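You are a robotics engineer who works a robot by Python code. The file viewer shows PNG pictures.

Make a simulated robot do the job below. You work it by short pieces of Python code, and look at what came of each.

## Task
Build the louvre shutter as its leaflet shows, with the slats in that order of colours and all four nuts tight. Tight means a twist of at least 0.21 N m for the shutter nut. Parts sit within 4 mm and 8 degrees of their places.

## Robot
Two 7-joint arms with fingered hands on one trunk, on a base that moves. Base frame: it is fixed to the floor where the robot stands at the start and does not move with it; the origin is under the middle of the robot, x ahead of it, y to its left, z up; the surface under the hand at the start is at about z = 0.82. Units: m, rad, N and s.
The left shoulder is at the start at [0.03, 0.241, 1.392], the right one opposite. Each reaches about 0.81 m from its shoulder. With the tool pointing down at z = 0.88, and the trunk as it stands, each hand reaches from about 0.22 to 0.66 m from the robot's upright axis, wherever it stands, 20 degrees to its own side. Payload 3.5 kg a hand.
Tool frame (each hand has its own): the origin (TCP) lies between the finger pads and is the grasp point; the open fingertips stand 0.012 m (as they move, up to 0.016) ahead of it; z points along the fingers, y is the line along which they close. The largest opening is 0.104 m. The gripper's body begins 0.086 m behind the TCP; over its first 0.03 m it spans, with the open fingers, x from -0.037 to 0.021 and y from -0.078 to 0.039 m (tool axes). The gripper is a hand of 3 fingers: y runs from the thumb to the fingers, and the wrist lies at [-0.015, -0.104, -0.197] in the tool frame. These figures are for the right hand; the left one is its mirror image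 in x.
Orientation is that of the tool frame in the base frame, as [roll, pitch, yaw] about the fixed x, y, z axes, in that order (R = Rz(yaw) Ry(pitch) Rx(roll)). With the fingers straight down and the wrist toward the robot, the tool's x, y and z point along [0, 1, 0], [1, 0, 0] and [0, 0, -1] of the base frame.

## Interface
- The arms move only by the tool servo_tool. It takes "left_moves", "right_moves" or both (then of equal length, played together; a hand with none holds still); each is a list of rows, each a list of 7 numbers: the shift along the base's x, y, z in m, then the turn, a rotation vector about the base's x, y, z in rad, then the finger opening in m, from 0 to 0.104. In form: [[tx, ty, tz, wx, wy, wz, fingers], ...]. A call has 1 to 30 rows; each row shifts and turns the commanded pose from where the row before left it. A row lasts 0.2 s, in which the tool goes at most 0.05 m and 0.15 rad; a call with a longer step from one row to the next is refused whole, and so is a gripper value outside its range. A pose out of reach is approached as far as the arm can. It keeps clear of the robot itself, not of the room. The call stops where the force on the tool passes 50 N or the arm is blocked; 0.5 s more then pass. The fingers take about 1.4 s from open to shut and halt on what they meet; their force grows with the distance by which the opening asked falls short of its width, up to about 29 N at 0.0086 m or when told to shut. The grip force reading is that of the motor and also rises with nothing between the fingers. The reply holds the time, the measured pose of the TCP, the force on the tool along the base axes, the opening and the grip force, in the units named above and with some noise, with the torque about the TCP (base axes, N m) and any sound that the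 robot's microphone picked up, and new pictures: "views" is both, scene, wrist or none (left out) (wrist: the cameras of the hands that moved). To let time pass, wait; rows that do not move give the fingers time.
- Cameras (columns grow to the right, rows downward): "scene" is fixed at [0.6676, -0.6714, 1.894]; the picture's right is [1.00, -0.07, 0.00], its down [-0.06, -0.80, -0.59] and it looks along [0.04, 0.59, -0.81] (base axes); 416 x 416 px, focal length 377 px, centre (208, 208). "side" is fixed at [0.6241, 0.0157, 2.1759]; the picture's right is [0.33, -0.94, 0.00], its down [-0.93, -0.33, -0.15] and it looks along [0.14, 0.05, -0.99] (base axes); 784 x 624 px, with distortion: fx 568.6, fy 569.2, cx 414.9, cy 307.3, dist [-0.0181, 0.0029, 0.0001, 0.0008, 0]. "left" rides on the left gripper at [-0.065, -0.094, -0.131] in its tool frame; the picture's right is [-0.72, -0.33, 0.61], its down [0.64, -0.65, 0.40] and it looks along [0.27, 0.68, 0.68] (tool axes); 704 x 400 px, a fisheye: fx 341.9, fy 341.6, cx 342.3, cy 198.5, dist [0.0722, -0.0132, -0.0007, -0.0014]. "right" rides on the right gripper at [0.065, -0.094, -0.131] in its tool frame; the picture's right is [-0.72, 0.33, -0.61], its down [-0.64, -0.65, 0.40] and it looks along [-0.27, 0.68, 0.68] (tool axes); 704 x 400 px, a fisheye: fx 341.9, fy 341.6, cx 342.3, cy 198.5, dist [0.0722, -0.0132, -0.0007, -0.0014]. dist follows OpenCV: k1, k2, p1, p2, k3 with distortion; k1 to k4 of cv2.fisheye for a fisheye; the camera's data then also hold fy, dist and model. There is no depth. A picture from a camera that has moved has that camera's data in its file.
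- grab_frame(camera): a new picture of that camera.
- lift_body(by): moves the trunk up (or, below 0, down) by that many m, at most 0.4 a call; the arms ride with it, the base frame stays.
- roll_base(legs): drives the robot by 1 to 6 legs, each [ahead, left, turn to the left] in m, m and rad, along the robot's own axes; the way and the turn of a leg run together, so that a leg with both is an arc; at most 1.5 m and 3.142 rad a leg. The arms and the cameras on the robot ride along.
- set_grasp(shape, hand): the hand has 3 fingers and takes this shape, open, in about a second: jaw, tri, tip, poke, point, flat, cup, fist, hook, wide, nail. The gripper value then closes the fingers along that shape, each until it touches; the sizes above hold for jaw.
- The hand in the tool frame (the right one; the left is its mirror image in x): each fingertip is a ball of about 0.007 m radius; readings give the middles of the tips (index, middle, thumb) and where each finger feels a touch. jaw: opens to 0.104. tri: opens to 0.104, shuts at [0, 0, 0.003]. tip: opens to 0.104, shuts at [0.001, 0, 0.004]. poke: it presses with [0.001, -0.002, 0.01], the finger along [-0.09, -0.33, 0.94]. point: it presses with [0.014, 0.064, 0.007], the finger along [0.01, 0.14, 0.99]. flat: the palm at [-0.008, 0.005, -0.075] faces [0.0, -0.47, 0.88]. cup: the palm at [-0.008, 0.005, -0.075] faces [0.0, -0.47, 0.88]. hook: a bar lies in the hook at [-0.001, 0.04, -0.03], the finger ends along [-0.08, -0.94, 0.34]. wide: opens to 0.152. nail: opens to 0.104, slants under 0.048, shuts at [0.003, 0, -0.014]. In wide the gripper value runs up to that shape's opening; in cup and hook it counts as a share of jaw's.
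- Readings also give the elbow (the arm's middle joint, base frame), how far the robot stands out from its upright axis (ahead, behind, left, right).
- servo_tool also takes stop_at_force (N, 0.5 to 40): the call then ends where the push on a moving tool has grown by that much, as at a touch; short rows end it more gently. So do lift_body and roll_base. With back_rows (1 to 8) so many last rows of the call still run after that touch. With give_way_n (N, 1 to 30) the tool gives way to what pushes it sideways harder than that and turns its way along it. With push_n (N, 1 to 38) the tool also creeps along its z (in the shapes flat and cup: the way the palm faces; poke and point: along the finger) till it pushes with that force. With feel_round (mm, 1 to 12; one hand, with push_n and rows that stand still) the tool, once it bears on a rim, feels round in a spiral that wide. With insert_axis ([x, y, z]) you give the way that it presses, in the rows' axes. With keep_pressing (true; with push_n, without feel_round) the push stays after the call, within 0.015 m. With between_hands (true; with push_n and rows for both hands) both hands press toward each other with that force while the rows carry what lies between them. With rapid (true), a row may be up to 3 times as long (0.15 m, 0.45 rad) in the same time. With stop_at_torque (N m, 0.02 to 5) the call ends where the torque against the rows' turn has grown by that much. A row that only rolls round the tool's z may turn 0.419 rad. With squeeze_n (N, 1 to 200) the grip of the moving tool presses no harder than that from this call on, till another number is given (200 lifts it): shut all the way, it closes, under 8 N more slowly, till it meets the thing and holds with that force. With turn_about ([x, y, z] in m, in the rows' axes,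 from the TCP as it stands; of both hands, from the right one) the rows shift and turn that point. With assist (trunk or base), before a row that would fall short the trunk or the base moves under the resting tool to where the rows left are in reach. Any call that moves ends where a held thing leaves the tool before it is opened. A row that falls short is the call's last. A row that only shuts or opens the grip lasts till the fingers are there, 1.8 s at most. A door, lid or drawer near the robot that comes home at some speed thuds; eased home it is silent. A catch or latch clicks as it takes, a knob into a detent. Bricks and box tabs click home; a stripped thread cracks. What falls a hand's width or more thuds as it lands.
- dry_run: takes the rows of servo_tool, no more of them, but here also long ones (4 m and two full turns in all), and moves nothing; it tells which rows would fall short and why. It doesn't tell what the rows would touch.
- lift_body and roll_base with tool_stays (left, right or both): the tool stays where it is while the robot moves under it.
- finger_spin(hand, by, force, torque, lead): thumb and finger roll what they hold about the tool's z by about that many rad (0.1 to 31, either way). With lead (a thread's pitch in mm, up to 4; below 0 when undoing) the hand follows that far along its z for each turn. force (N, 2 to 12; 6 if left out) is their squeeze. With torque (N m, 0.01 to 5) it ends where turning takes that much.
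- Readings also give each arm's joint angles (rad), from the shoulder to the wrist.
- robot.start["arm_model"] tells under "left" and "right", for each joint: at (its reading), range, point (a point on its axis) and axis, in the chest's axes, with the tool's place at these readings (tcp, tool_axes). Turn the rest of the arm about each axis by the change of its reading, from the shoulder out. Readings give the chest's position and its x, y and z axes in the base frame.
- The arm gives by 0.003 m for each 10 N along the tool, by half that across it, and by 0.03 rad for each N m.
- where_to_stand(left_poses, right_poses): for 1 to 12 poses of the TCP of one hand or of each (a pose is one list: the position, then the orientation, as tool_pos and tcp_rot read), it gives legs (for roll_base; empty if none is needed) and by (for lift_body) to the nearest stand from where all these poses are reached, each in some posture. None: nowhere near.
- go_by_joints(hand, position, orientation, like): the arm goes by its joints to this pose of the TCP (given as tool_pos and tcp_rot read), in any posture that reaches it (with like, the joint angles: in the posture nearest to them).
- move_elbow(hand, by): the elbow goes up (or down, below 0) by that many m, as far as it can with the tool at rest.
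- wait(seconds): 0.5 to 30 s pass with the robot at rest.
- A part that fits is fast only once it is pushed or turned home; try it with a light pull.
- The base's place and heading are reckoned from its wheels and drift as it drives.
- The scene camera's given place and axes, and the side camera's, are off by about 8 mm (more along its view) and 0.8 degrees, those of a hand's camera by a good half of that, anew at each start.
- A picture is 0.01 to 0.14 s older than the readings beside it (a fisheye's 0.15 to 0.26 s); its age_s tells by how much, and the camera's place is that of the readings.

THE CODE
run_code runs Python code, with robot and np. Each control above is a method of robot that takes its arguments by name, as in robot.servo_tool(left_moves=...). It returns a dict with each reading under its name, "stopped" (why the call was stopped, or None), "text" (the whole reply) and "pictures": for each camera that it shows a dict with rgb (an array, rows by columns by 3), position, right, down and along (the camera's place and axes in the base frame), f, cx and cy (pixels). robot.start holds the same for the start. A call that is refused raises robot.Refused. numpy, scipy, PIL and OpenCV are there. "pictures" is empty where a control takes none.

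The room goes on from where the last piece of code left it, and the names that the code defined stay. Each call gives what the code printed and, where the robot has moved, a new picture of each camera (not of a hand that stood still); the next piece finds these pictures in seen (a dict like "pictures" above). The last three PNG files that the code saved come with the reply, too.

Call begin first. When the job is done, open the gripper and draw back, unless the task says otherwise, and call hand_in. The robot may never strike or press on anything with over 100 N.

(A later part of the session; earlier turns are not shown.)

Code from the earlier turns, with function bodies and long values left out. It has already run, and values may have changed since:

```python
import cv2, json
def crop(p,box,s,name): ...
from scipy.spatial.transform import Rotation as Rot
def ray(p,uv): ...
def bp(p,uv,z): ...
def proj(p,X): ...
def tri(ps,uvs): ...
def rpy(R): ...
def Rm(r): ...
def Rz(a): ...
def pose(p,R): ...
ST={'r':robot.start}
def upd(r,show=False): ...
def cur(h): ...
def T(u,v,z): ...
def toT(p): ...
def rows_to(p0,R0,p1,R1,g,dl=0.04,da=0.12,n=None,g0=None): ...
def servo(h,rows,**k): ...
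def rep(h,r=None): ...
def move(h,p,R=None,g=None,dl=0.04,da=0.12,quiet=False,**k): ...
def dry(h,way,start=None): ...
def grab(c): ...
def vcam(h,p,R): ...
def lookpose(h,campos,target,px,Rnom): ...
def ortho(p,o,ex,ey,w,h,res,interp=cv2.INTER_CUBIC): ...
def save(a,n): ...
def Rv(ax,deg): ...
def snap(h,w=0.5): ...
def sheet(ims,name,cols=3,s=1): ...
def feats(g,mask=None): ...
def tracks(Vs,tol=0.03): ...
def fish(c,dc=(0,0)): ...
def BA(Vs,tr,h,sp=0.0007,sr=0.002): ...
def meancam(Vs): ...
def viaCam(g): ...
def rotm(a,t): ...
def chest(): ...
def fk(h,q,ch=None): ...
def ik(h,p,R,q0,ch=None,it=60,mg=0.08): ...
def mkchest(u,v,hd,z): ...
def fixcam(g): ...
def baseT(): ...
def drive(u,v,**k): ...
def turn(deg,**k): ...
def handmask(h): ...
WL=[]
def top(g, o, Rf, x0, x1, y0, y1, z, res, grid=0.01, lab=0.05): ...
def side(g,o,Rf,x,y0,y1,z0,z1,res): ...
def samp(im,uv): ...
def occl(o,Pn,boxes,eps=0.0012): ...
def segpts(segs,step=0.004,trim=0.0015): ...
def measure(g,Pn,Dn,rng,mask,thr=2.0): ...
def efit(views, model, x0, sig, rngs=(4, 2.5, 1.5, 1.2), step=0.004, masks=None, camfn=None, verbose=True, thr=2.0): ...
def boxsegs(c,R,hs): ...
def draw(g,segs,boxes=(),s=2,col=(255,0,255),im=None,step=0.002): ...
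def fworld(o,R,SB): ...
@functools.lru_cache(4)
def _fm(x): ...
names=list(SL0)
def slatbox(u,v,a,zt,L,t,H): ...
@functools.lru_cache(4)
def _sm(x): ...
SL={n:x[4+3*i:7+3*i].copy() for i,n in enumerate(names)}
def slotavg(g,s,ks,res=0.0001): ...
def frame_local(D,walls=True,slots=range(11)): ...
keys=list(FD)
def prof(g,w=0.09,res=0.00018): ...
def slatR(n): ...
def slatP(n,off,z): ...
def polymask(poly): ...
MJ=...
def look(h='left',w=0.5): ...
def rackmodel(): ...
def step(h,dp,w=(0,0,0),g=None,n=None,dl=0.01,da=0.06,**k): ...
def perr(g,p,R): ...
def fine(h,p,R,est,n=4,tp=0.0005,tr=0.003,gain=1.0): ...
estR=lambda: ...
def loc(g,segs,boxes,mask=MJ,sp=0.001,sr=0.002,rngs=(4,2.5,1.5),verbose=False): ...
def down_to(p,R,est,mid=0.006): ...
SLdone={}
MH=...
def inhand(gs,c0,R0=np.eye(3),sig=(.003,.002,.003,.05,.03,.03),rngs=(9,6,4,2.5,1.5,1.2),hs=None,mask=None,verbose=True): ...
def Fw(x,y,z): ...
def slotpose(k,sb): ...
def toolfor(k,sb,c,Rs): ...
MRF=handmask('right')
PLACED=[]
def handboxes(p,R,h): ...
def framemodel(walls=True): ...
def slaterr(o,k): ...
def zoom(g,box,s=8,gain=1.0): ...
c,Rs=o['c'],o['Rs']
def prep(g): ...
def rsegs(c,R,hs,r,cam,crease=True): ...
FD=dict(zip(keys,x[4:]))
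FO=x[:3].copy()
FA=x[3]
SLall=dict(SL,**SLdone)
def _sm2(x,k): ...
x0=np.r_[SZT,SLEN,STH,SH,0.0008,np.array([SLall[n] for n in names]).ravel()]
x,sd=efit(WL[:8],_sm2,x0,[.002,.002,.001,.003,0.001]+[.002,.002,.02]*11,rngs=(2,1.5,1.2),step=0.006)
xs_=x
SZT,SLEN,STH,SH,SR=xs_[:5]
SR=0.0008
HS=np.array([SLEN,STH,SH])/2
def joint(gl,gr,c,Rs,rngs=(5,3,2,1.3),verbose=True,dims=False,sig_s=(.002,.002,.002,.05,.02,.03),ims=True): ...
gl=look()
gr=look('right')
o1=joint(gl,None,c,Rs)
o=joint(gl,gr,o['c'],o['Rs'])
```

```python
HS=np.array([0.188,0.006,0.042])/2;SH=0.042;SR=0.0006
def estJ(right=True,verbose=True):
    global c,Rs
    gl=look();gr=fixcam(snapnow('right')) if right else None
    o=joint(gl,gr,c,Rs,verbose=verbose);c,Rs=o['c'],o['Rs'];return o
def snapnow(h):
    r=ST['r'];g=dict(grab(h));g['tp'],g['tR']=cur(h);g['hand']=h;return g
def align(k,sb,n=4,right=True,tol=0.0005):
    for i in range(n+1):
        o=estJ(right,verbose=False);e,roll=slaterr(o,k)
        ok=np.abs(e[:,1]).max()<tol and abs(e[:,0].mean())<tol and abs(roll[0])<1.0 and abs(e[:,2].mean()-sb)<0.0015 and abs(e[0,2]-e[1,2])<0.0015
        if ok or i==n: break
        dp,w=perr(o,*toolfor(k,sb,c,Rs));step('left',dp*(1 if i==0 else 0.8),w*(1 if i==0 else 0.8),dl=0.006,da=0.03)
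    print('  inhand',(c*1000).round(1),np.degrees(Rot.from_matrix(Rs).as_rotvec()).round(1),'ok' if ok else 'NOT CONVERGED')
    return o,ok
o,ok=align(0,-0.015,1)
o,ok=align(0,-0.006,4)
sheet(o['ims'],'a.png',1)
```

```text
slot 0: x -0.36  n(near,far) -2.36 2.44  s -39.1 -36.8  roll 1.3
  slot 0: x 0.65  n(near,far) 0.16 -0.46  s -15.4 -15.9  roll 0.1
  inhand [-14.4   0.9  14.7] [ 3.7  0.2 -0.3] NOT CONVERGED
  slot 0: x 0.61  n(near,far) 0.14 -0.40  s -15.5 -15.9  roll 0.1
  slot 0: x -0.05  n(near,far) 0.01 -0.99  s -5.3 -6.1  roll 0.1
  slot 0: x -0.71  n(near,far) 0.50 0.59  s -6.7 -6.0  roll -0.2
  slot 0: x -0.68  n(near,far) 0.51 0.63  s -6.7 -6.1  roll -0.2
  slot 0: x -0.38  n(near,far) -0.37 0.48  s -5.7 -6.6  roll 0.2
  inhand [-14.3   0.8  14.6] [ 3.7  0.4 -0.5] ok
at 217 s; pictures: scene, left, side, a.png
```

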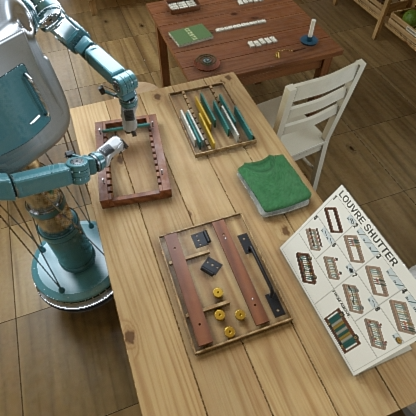

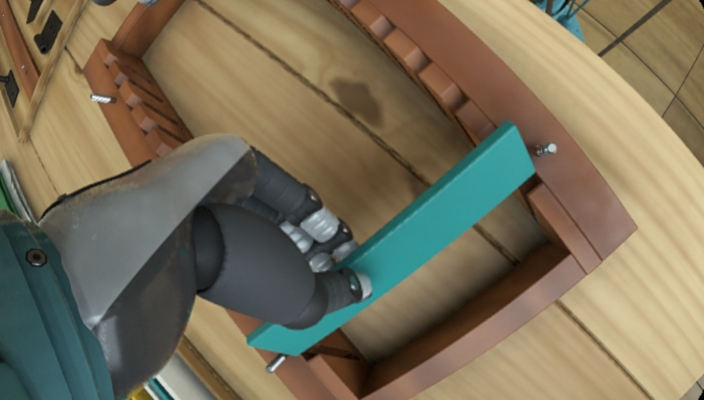

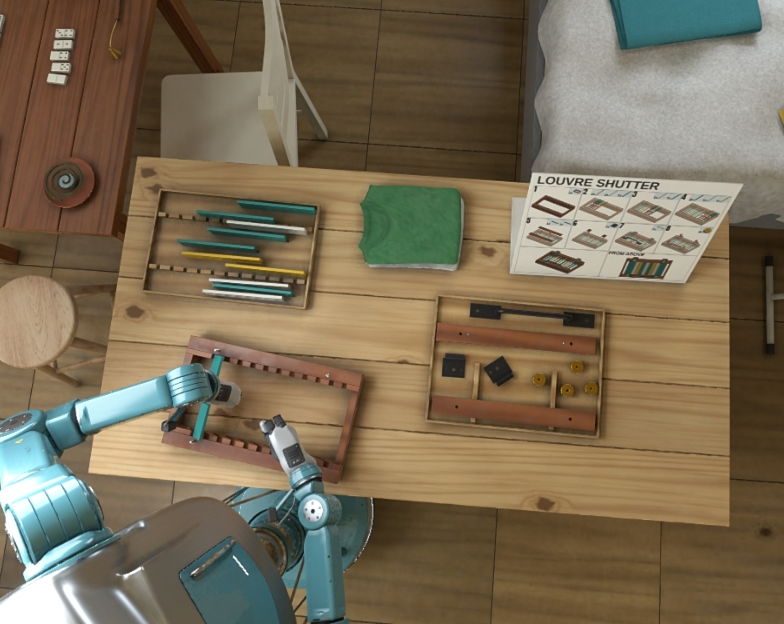

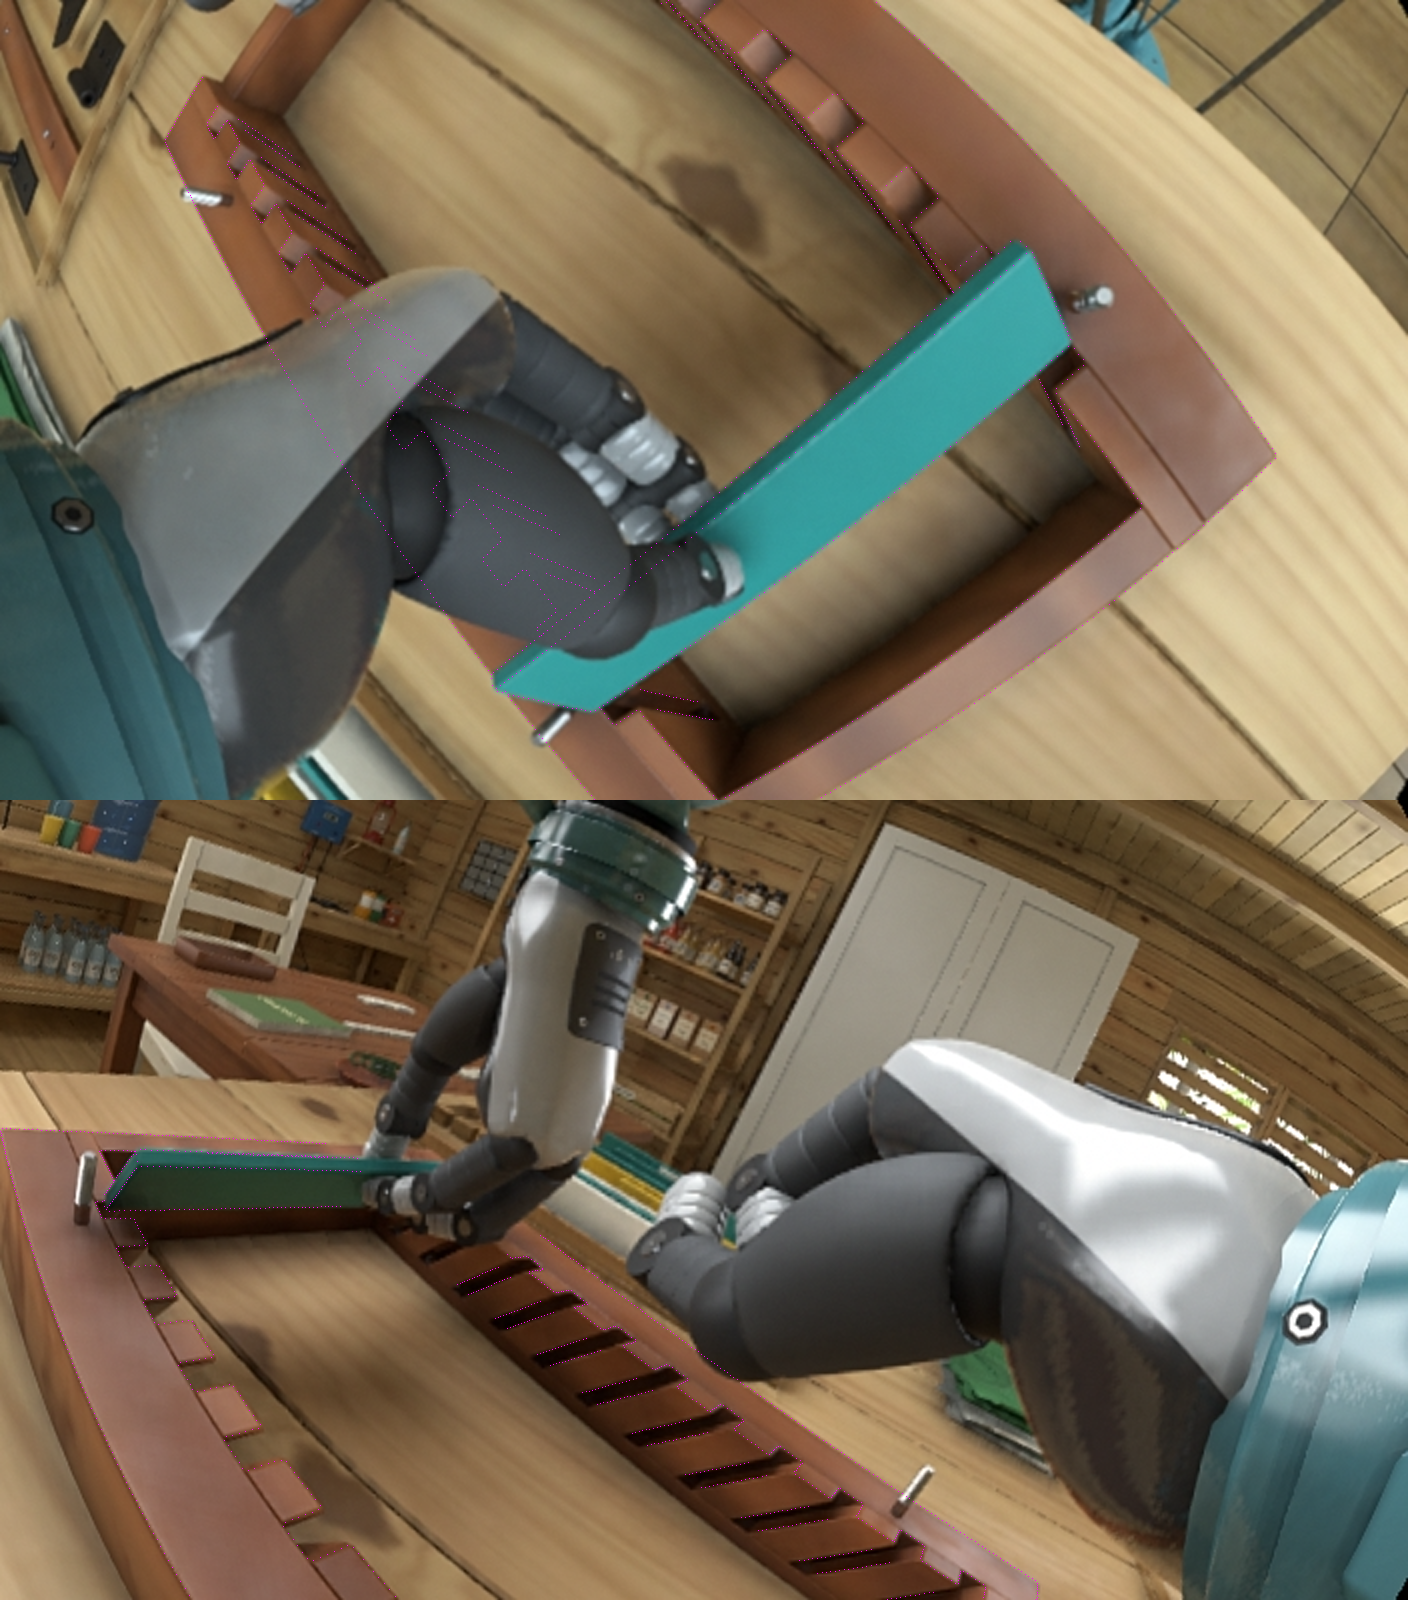

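```python
def slide(k,o,sb,F=3,corr=1.0):
    dp,w=perr(o,*toolfor(k,sb,c,Rs));d=slotpose(k,0)[1][:,2];al=d*(dp@d)
    r=step('left',al+(dp-al)*corr,w*corr,dl=0.002,stop_at_force=F)
    o=estJ(RIGHT,verbose=False);e,roll=slaterr(o,k)
    print('   F',(slotpose(k,0)[1].T@np.array(ST['r']['left_mean force'])).round(1),'inhand',(c*1000).round(1),np.degrees(Rot.from_matrix(Rs).as_rotvec()).round(1),'dL',(o['dx']*1000).round(1))
    return o,e,r
RIGHT=True
o,e,r=slide(0,o,0.010)
if not r['stopped']: o,e,r=slide(0,o,0.028,corr=0.5)
sheet(o['ims'],'a.png',1)
```

```text
slot 0: x -0.02  n(near,far) -0.58 -0.39  s 11.8 10.5  roll -0.7
   F [0.1 0.5 0.6] inhand [-14.    0.8  14.7] [ 2.9  0.9 -0.3] dL [ 0.7 -0.2  0.2 -3.8 -0.6 -0.1]
  slot 0: x 0.90  n(near,far) 0.04 0.09  s 27.8 27.1  roll -0.1
   F [-1.3  0.4 -0.5] inhand [-14.2   0.6  14.4] [ 3.5  0.7 -0.4] dL [-0.7  0.3  0.8 -3.4  0.4 -0.4]
at 223 s; pictures: scene, left, side, a.png
```

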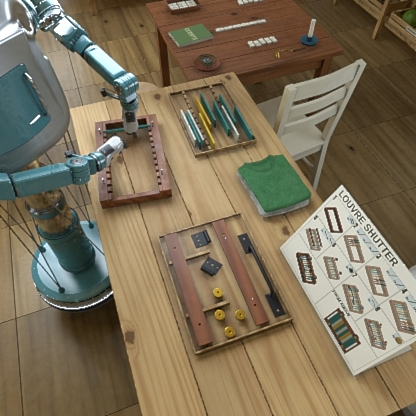

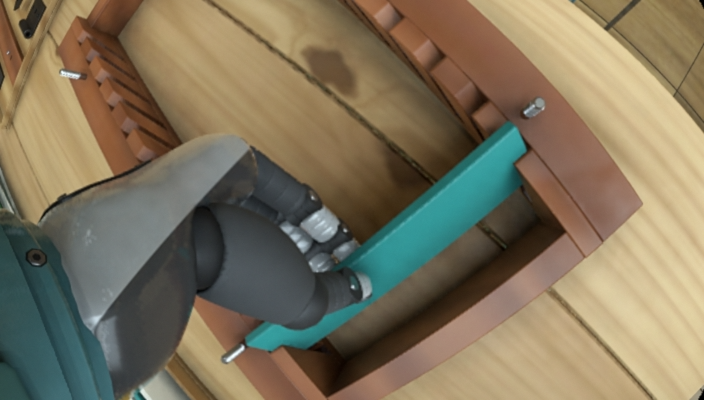

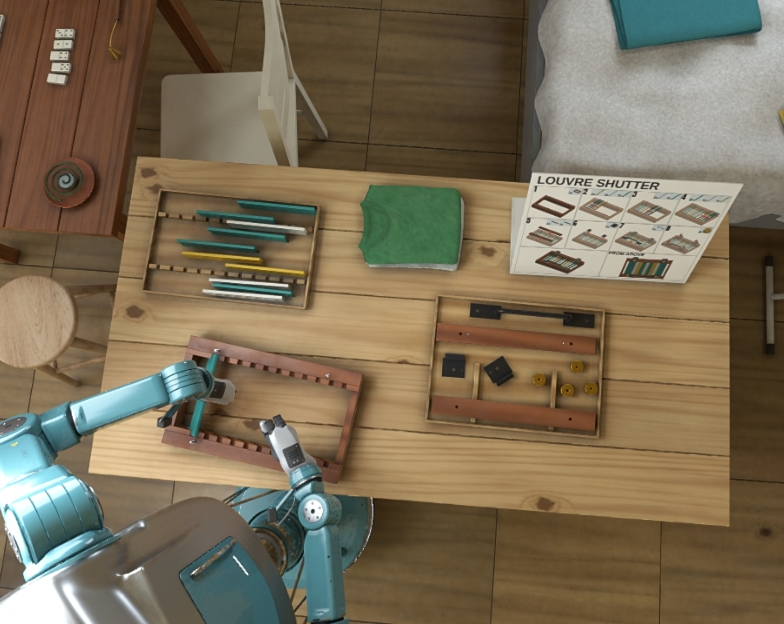

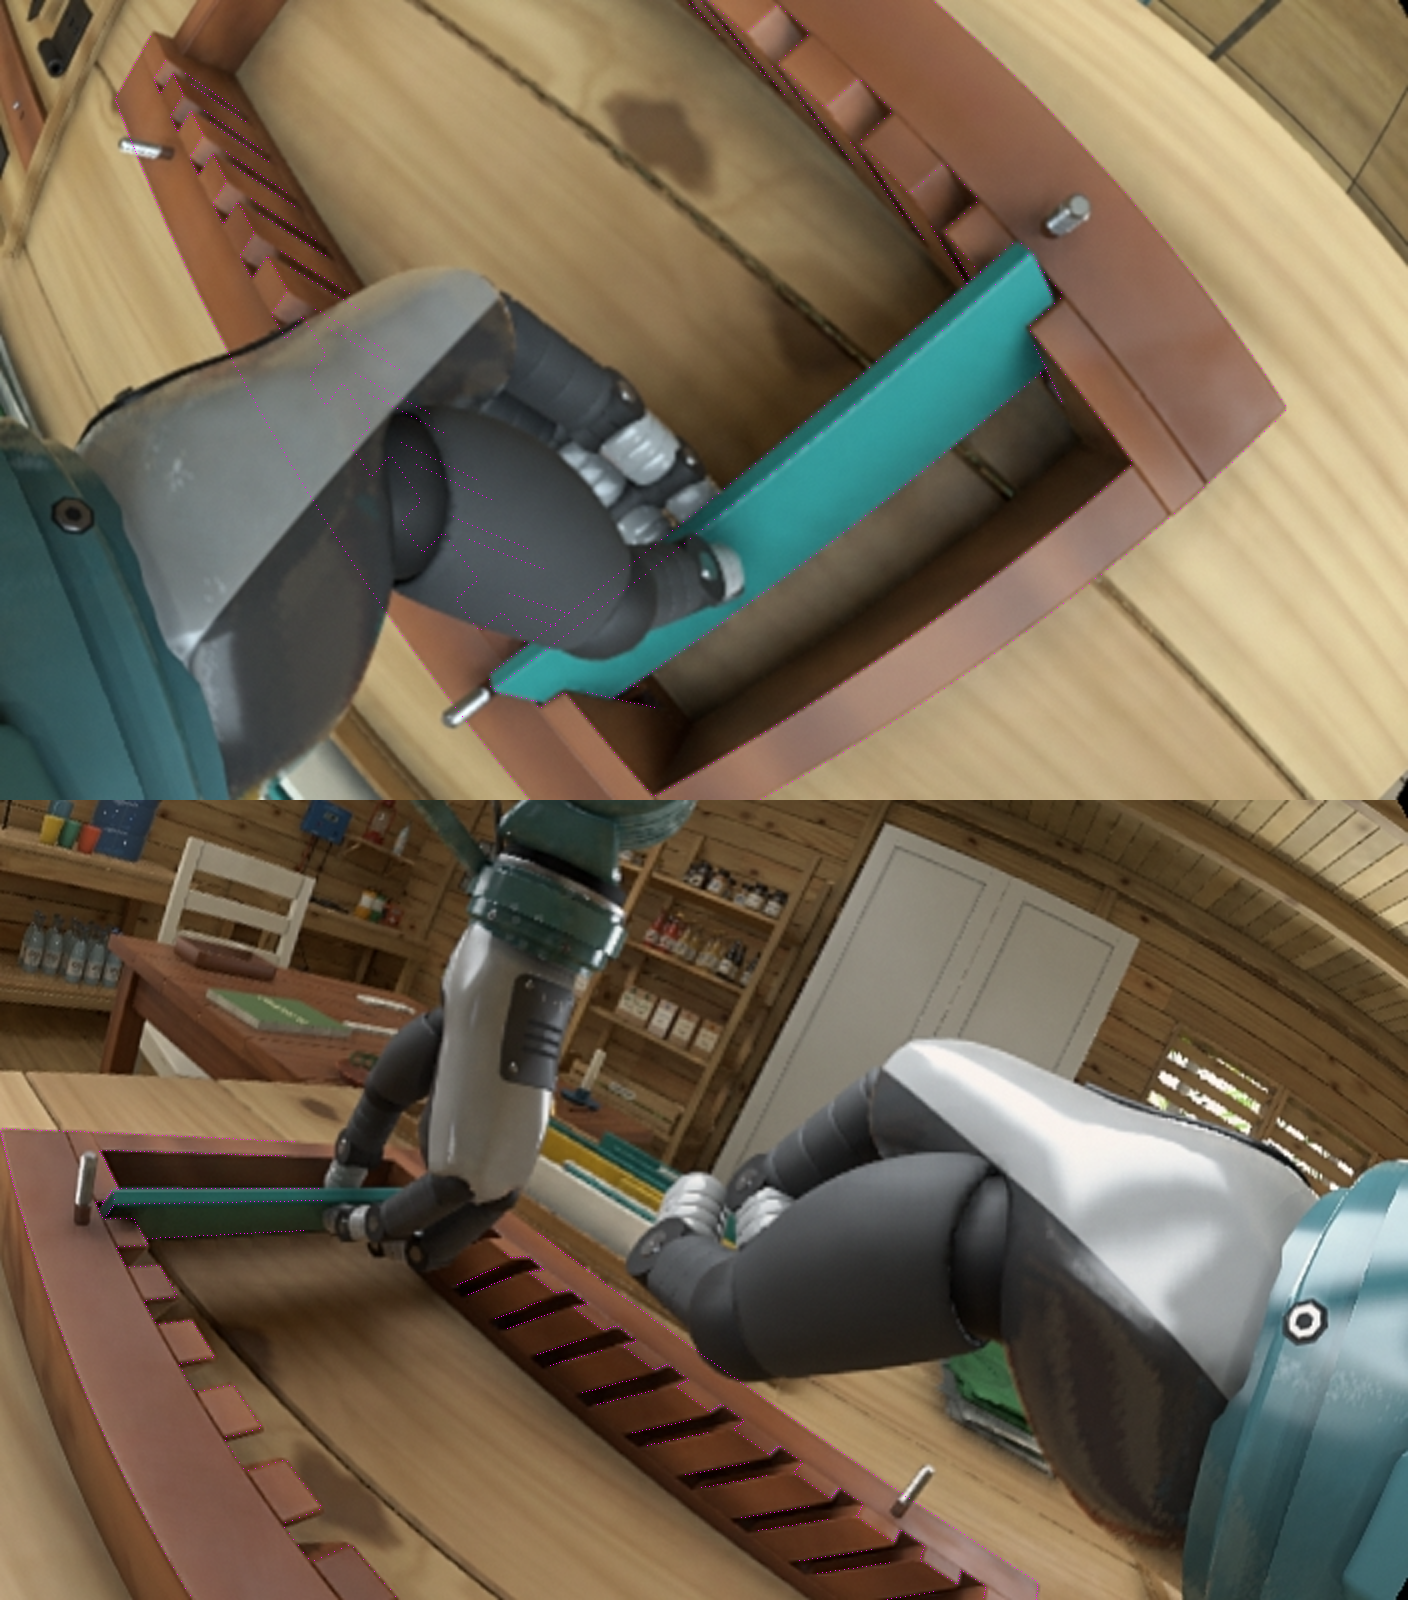

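```python
o,e,r=slide(0,o,0.042,corr=0.7)
if not r['stopped']: o,e,r=slide(0,o,0.052,corr=0.5)
sheet(o['ims'],'a.png',1)
```

```text
STOPPED: stopped in row 6 (left hand): the force on the tool changed by as much as was asked; the commanded pose now lies on the row's line, as far along as the tool got
  slot 0: x 0.09  n(near,far) 0.22 0.40  s 35.1 34.1  roll -0.1
   F [ 0.4 -1.2  0.6] inhand [-14.    0.4  14.6] [ 3.4  0.8 -0.3] dL [-0.2  0.1  0.2 -3.5 -0.6 -0.2]
at 225 s; pictures: scene, left, side, a.png
```

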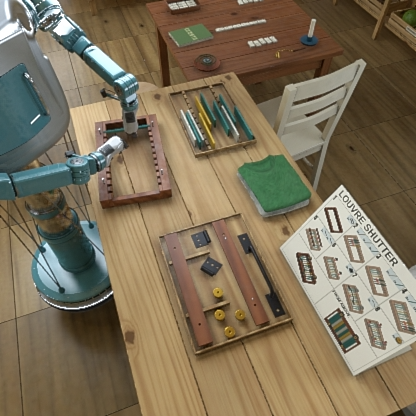

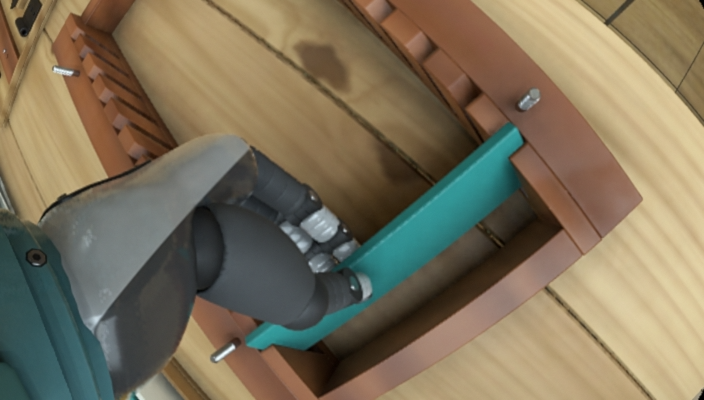

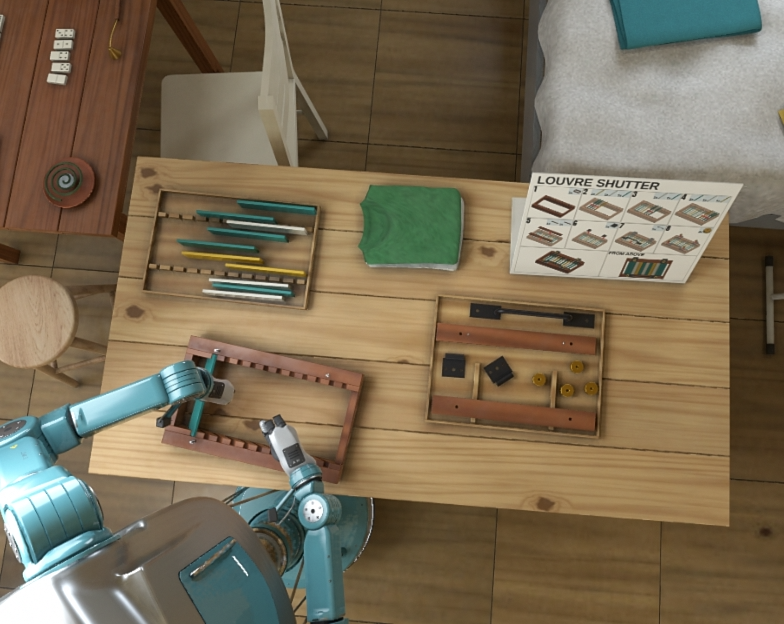

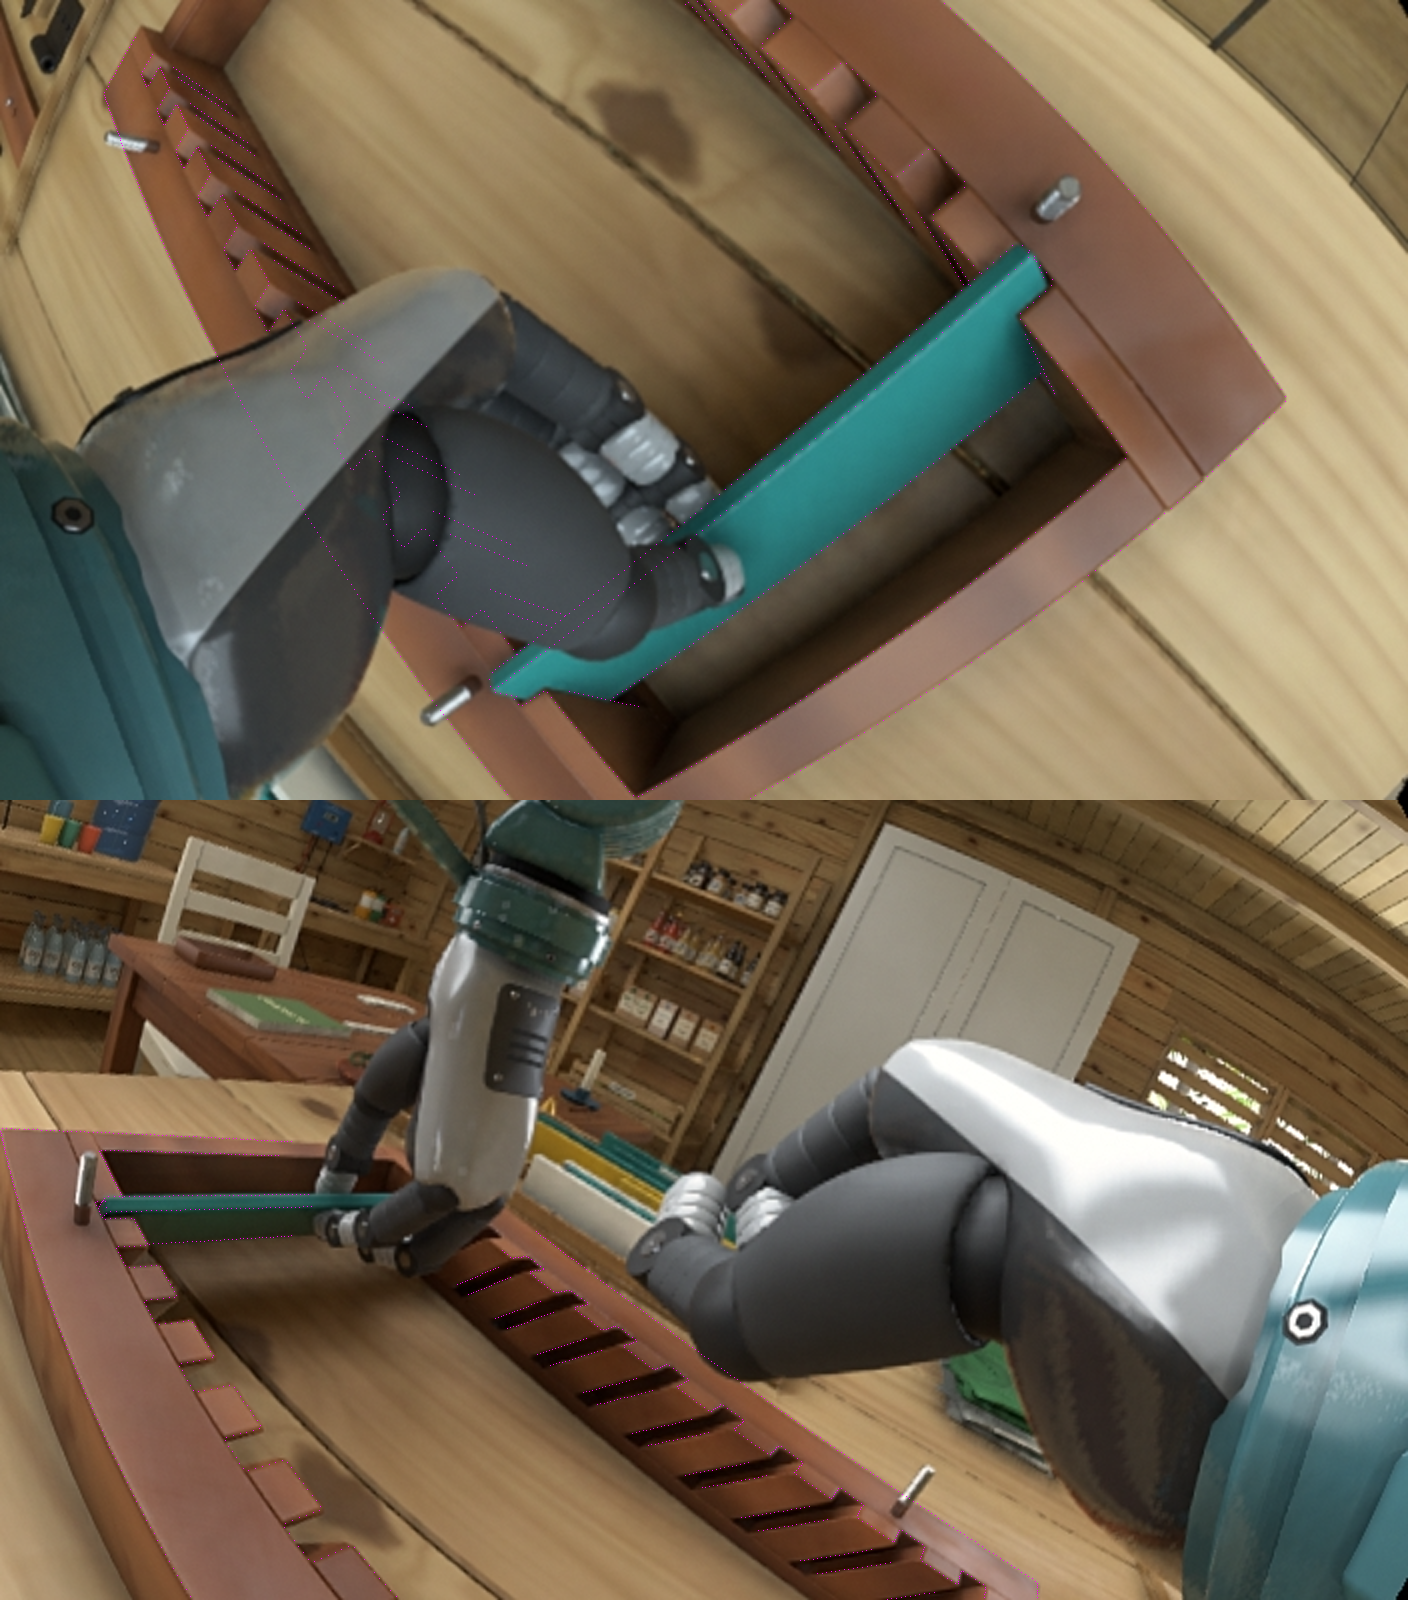

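```python
o,e,r=slide(0,o,0.052,F=5,corr=0.7)
print(r['text'][:600])
sheet(o['ims'],'a.png',1)
```

```text
STOPPED: stopped in row 9 (left hand): the force on the tool changed by as much as was asked; the commanded pose now lies on the row's line, as far along as the tool got
  slot 0: x -0.26  n(near,far) -0.20 0.35  s 47.0 47.6  roll 0.3
   F [ 0.1 -1.  -0.5] inhand [-14.    0.3  14.6] [3.8 0.6 0.1] dL [ 0.3  0.4 -0.5 -3.3 -0.8 -0.7]
t: 227.3
left_tool_pos: [0.469, 0.4861, 0.8576]
left_tcp_rot: [-2.501, 0.011, 0.121]
left_force: [-0.5, 0.1, 1.1]
left_moment: [0.02, 0.03, -0.02]
left_gripper_width: 0.0027
left_finger_force: 25.3
left_shape: jaw
left_fingertips: [[-0.0043, 0.0081, 0.003], [0.0125, 0.0073, 0.0033], [0.0009, -0.0078, 0.0016]]
left_touch: [[-0.0047, 0.0038, 0.0039], [0.012, 0.004, 0.0034], [0.0012, -0.0028, 0.0035]]
left_joint angles: [-0.689, 0.548, 0.168, 1.974, 0.557, -1.285, -0.644]
left_elbow: [0.3028, 0.6339, 1.1808]
right_tool_pos: [0.4581, 0.2909, 0.9369]
right_tcp_rot: [2.524, -0.318, 2.314]
right_forc
at 228 s; pictures: scene, left, side, a.png
```

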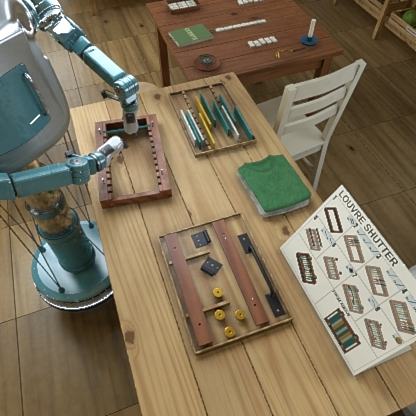

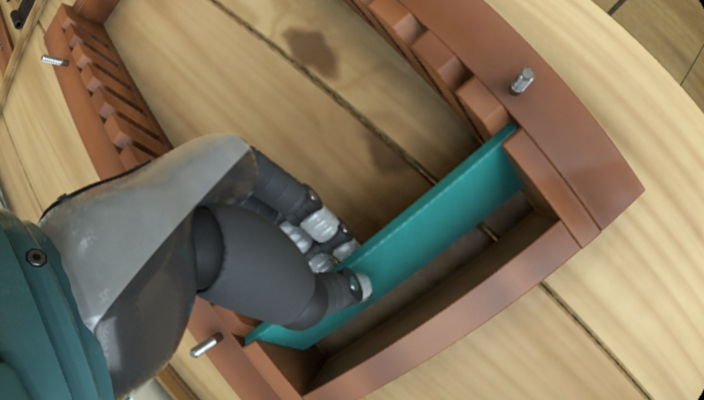

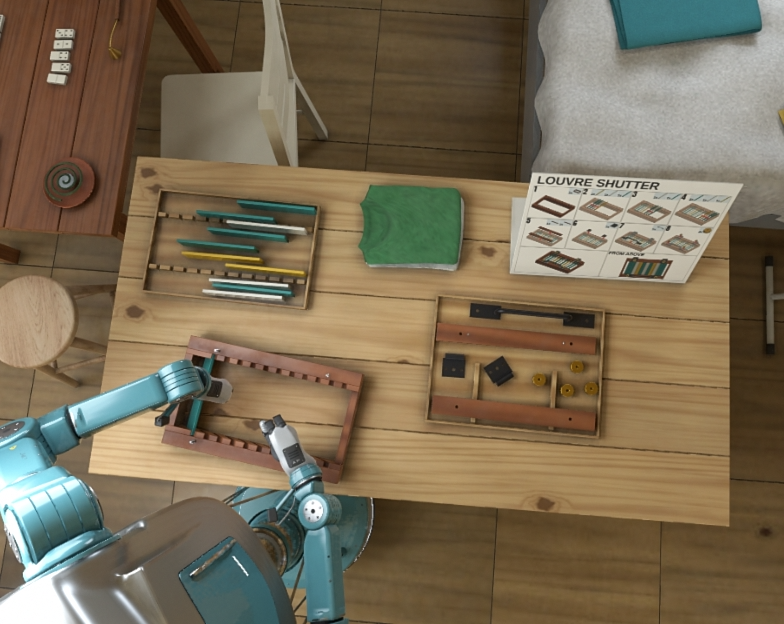

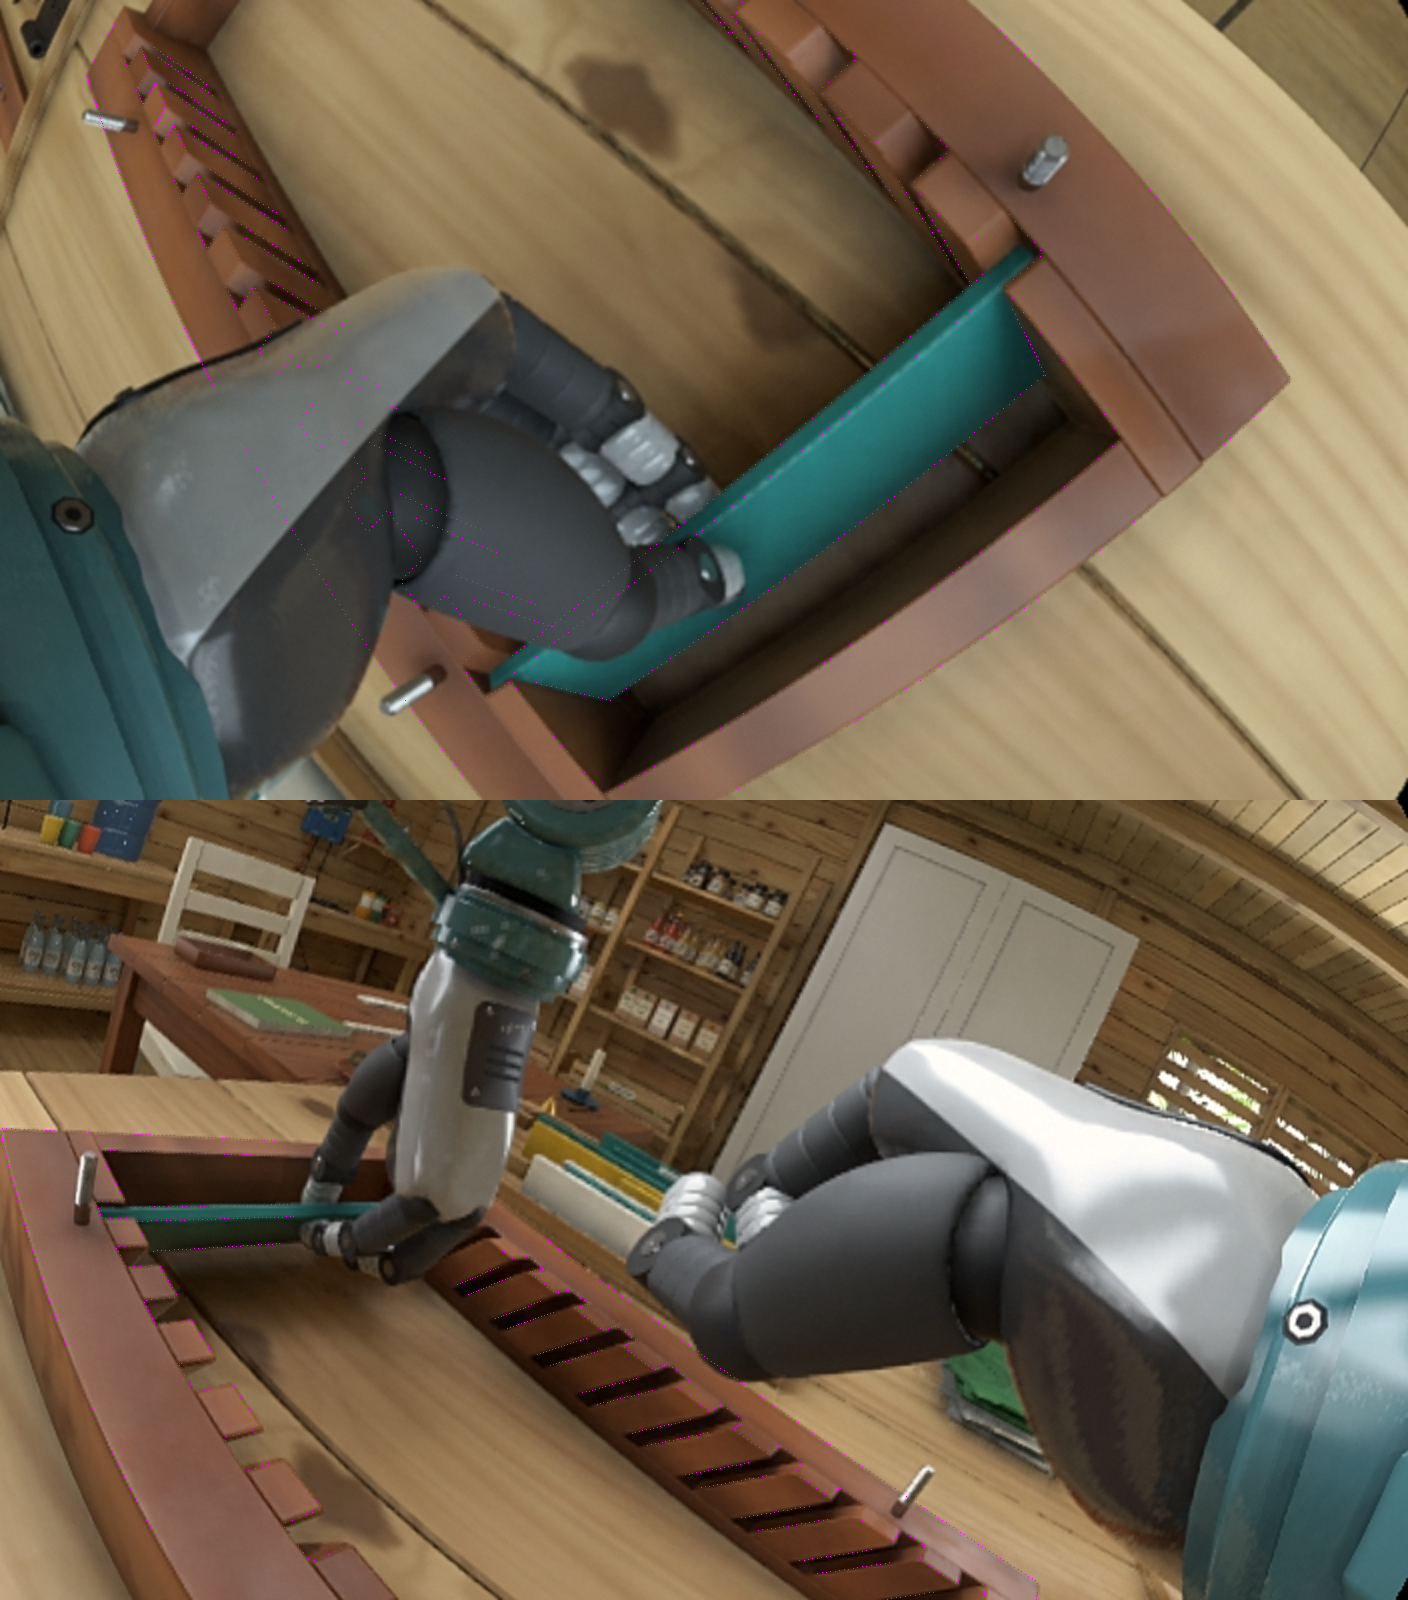

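```python
def release(k,back=0.045):
    servo('left',[[0,0,0,0,0,0,0.014]]);upd(robot.wait(seconds=0.5))
    d=slotpose(k,0)[1][:,2];step('left',-d*0.025,dl=0.005);step('left',-d*(back-0.025)+[0,0,0.03],dl=0.015)
    if k not in PLACED: PLACED.append(k)
def checkslat(k,gs):
    vs=[];ms=[]
    for g in gs:
        S,B=framemodel();o_='right' if g['hand']=='left' else 'left'
        mk=MJ if g['hand']=='left' else MRF
        vs.append(loc(g,S,B+handboxes(*cur(o_),o_),mask=mk));ms.append(mk)
    PLACED.remove(k);S,B=framemodel();PLACED.append(k)
    def m(x,i):
        p,R=slotpose(k,0.0473+x[0]);b=(p+R@[x[2],0,0],R@Rot.from_rotvec([0,x[1],0]).as_matrix(),HS);o_='right' if gs[i]['hand']=='left' else 'left'
        return np.array(rsegs(*b,SR,vs[i]['position'])),B+[(b[0],b[1],b[2]-0.3*SR)]+handboxes(*cur(o_),o_)
    x,sd=efit(vs,m,np.zeros(3),[0.004,0.02,0.001],rngs=(5,3,2,1.3),masks=ms,verbose=False)
    print('  slat',k,'depth %.1f tilt %.2f deg x %.1f'%(47.3+x[0]*1000,np.degrees(x[1]),x[2]*1000))
    return [draw(v,*m(x,i)) for i,v in enumerate(vs)]
release(0)
ims=checkslat(0,[look(),look('right')]);sheet(ims,'a.png',1)
```

```text
slat 0 depth 47.4 tilt -0.32 deg x 0.0
at 233 s; pictures: scene, left, side, a.png
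```

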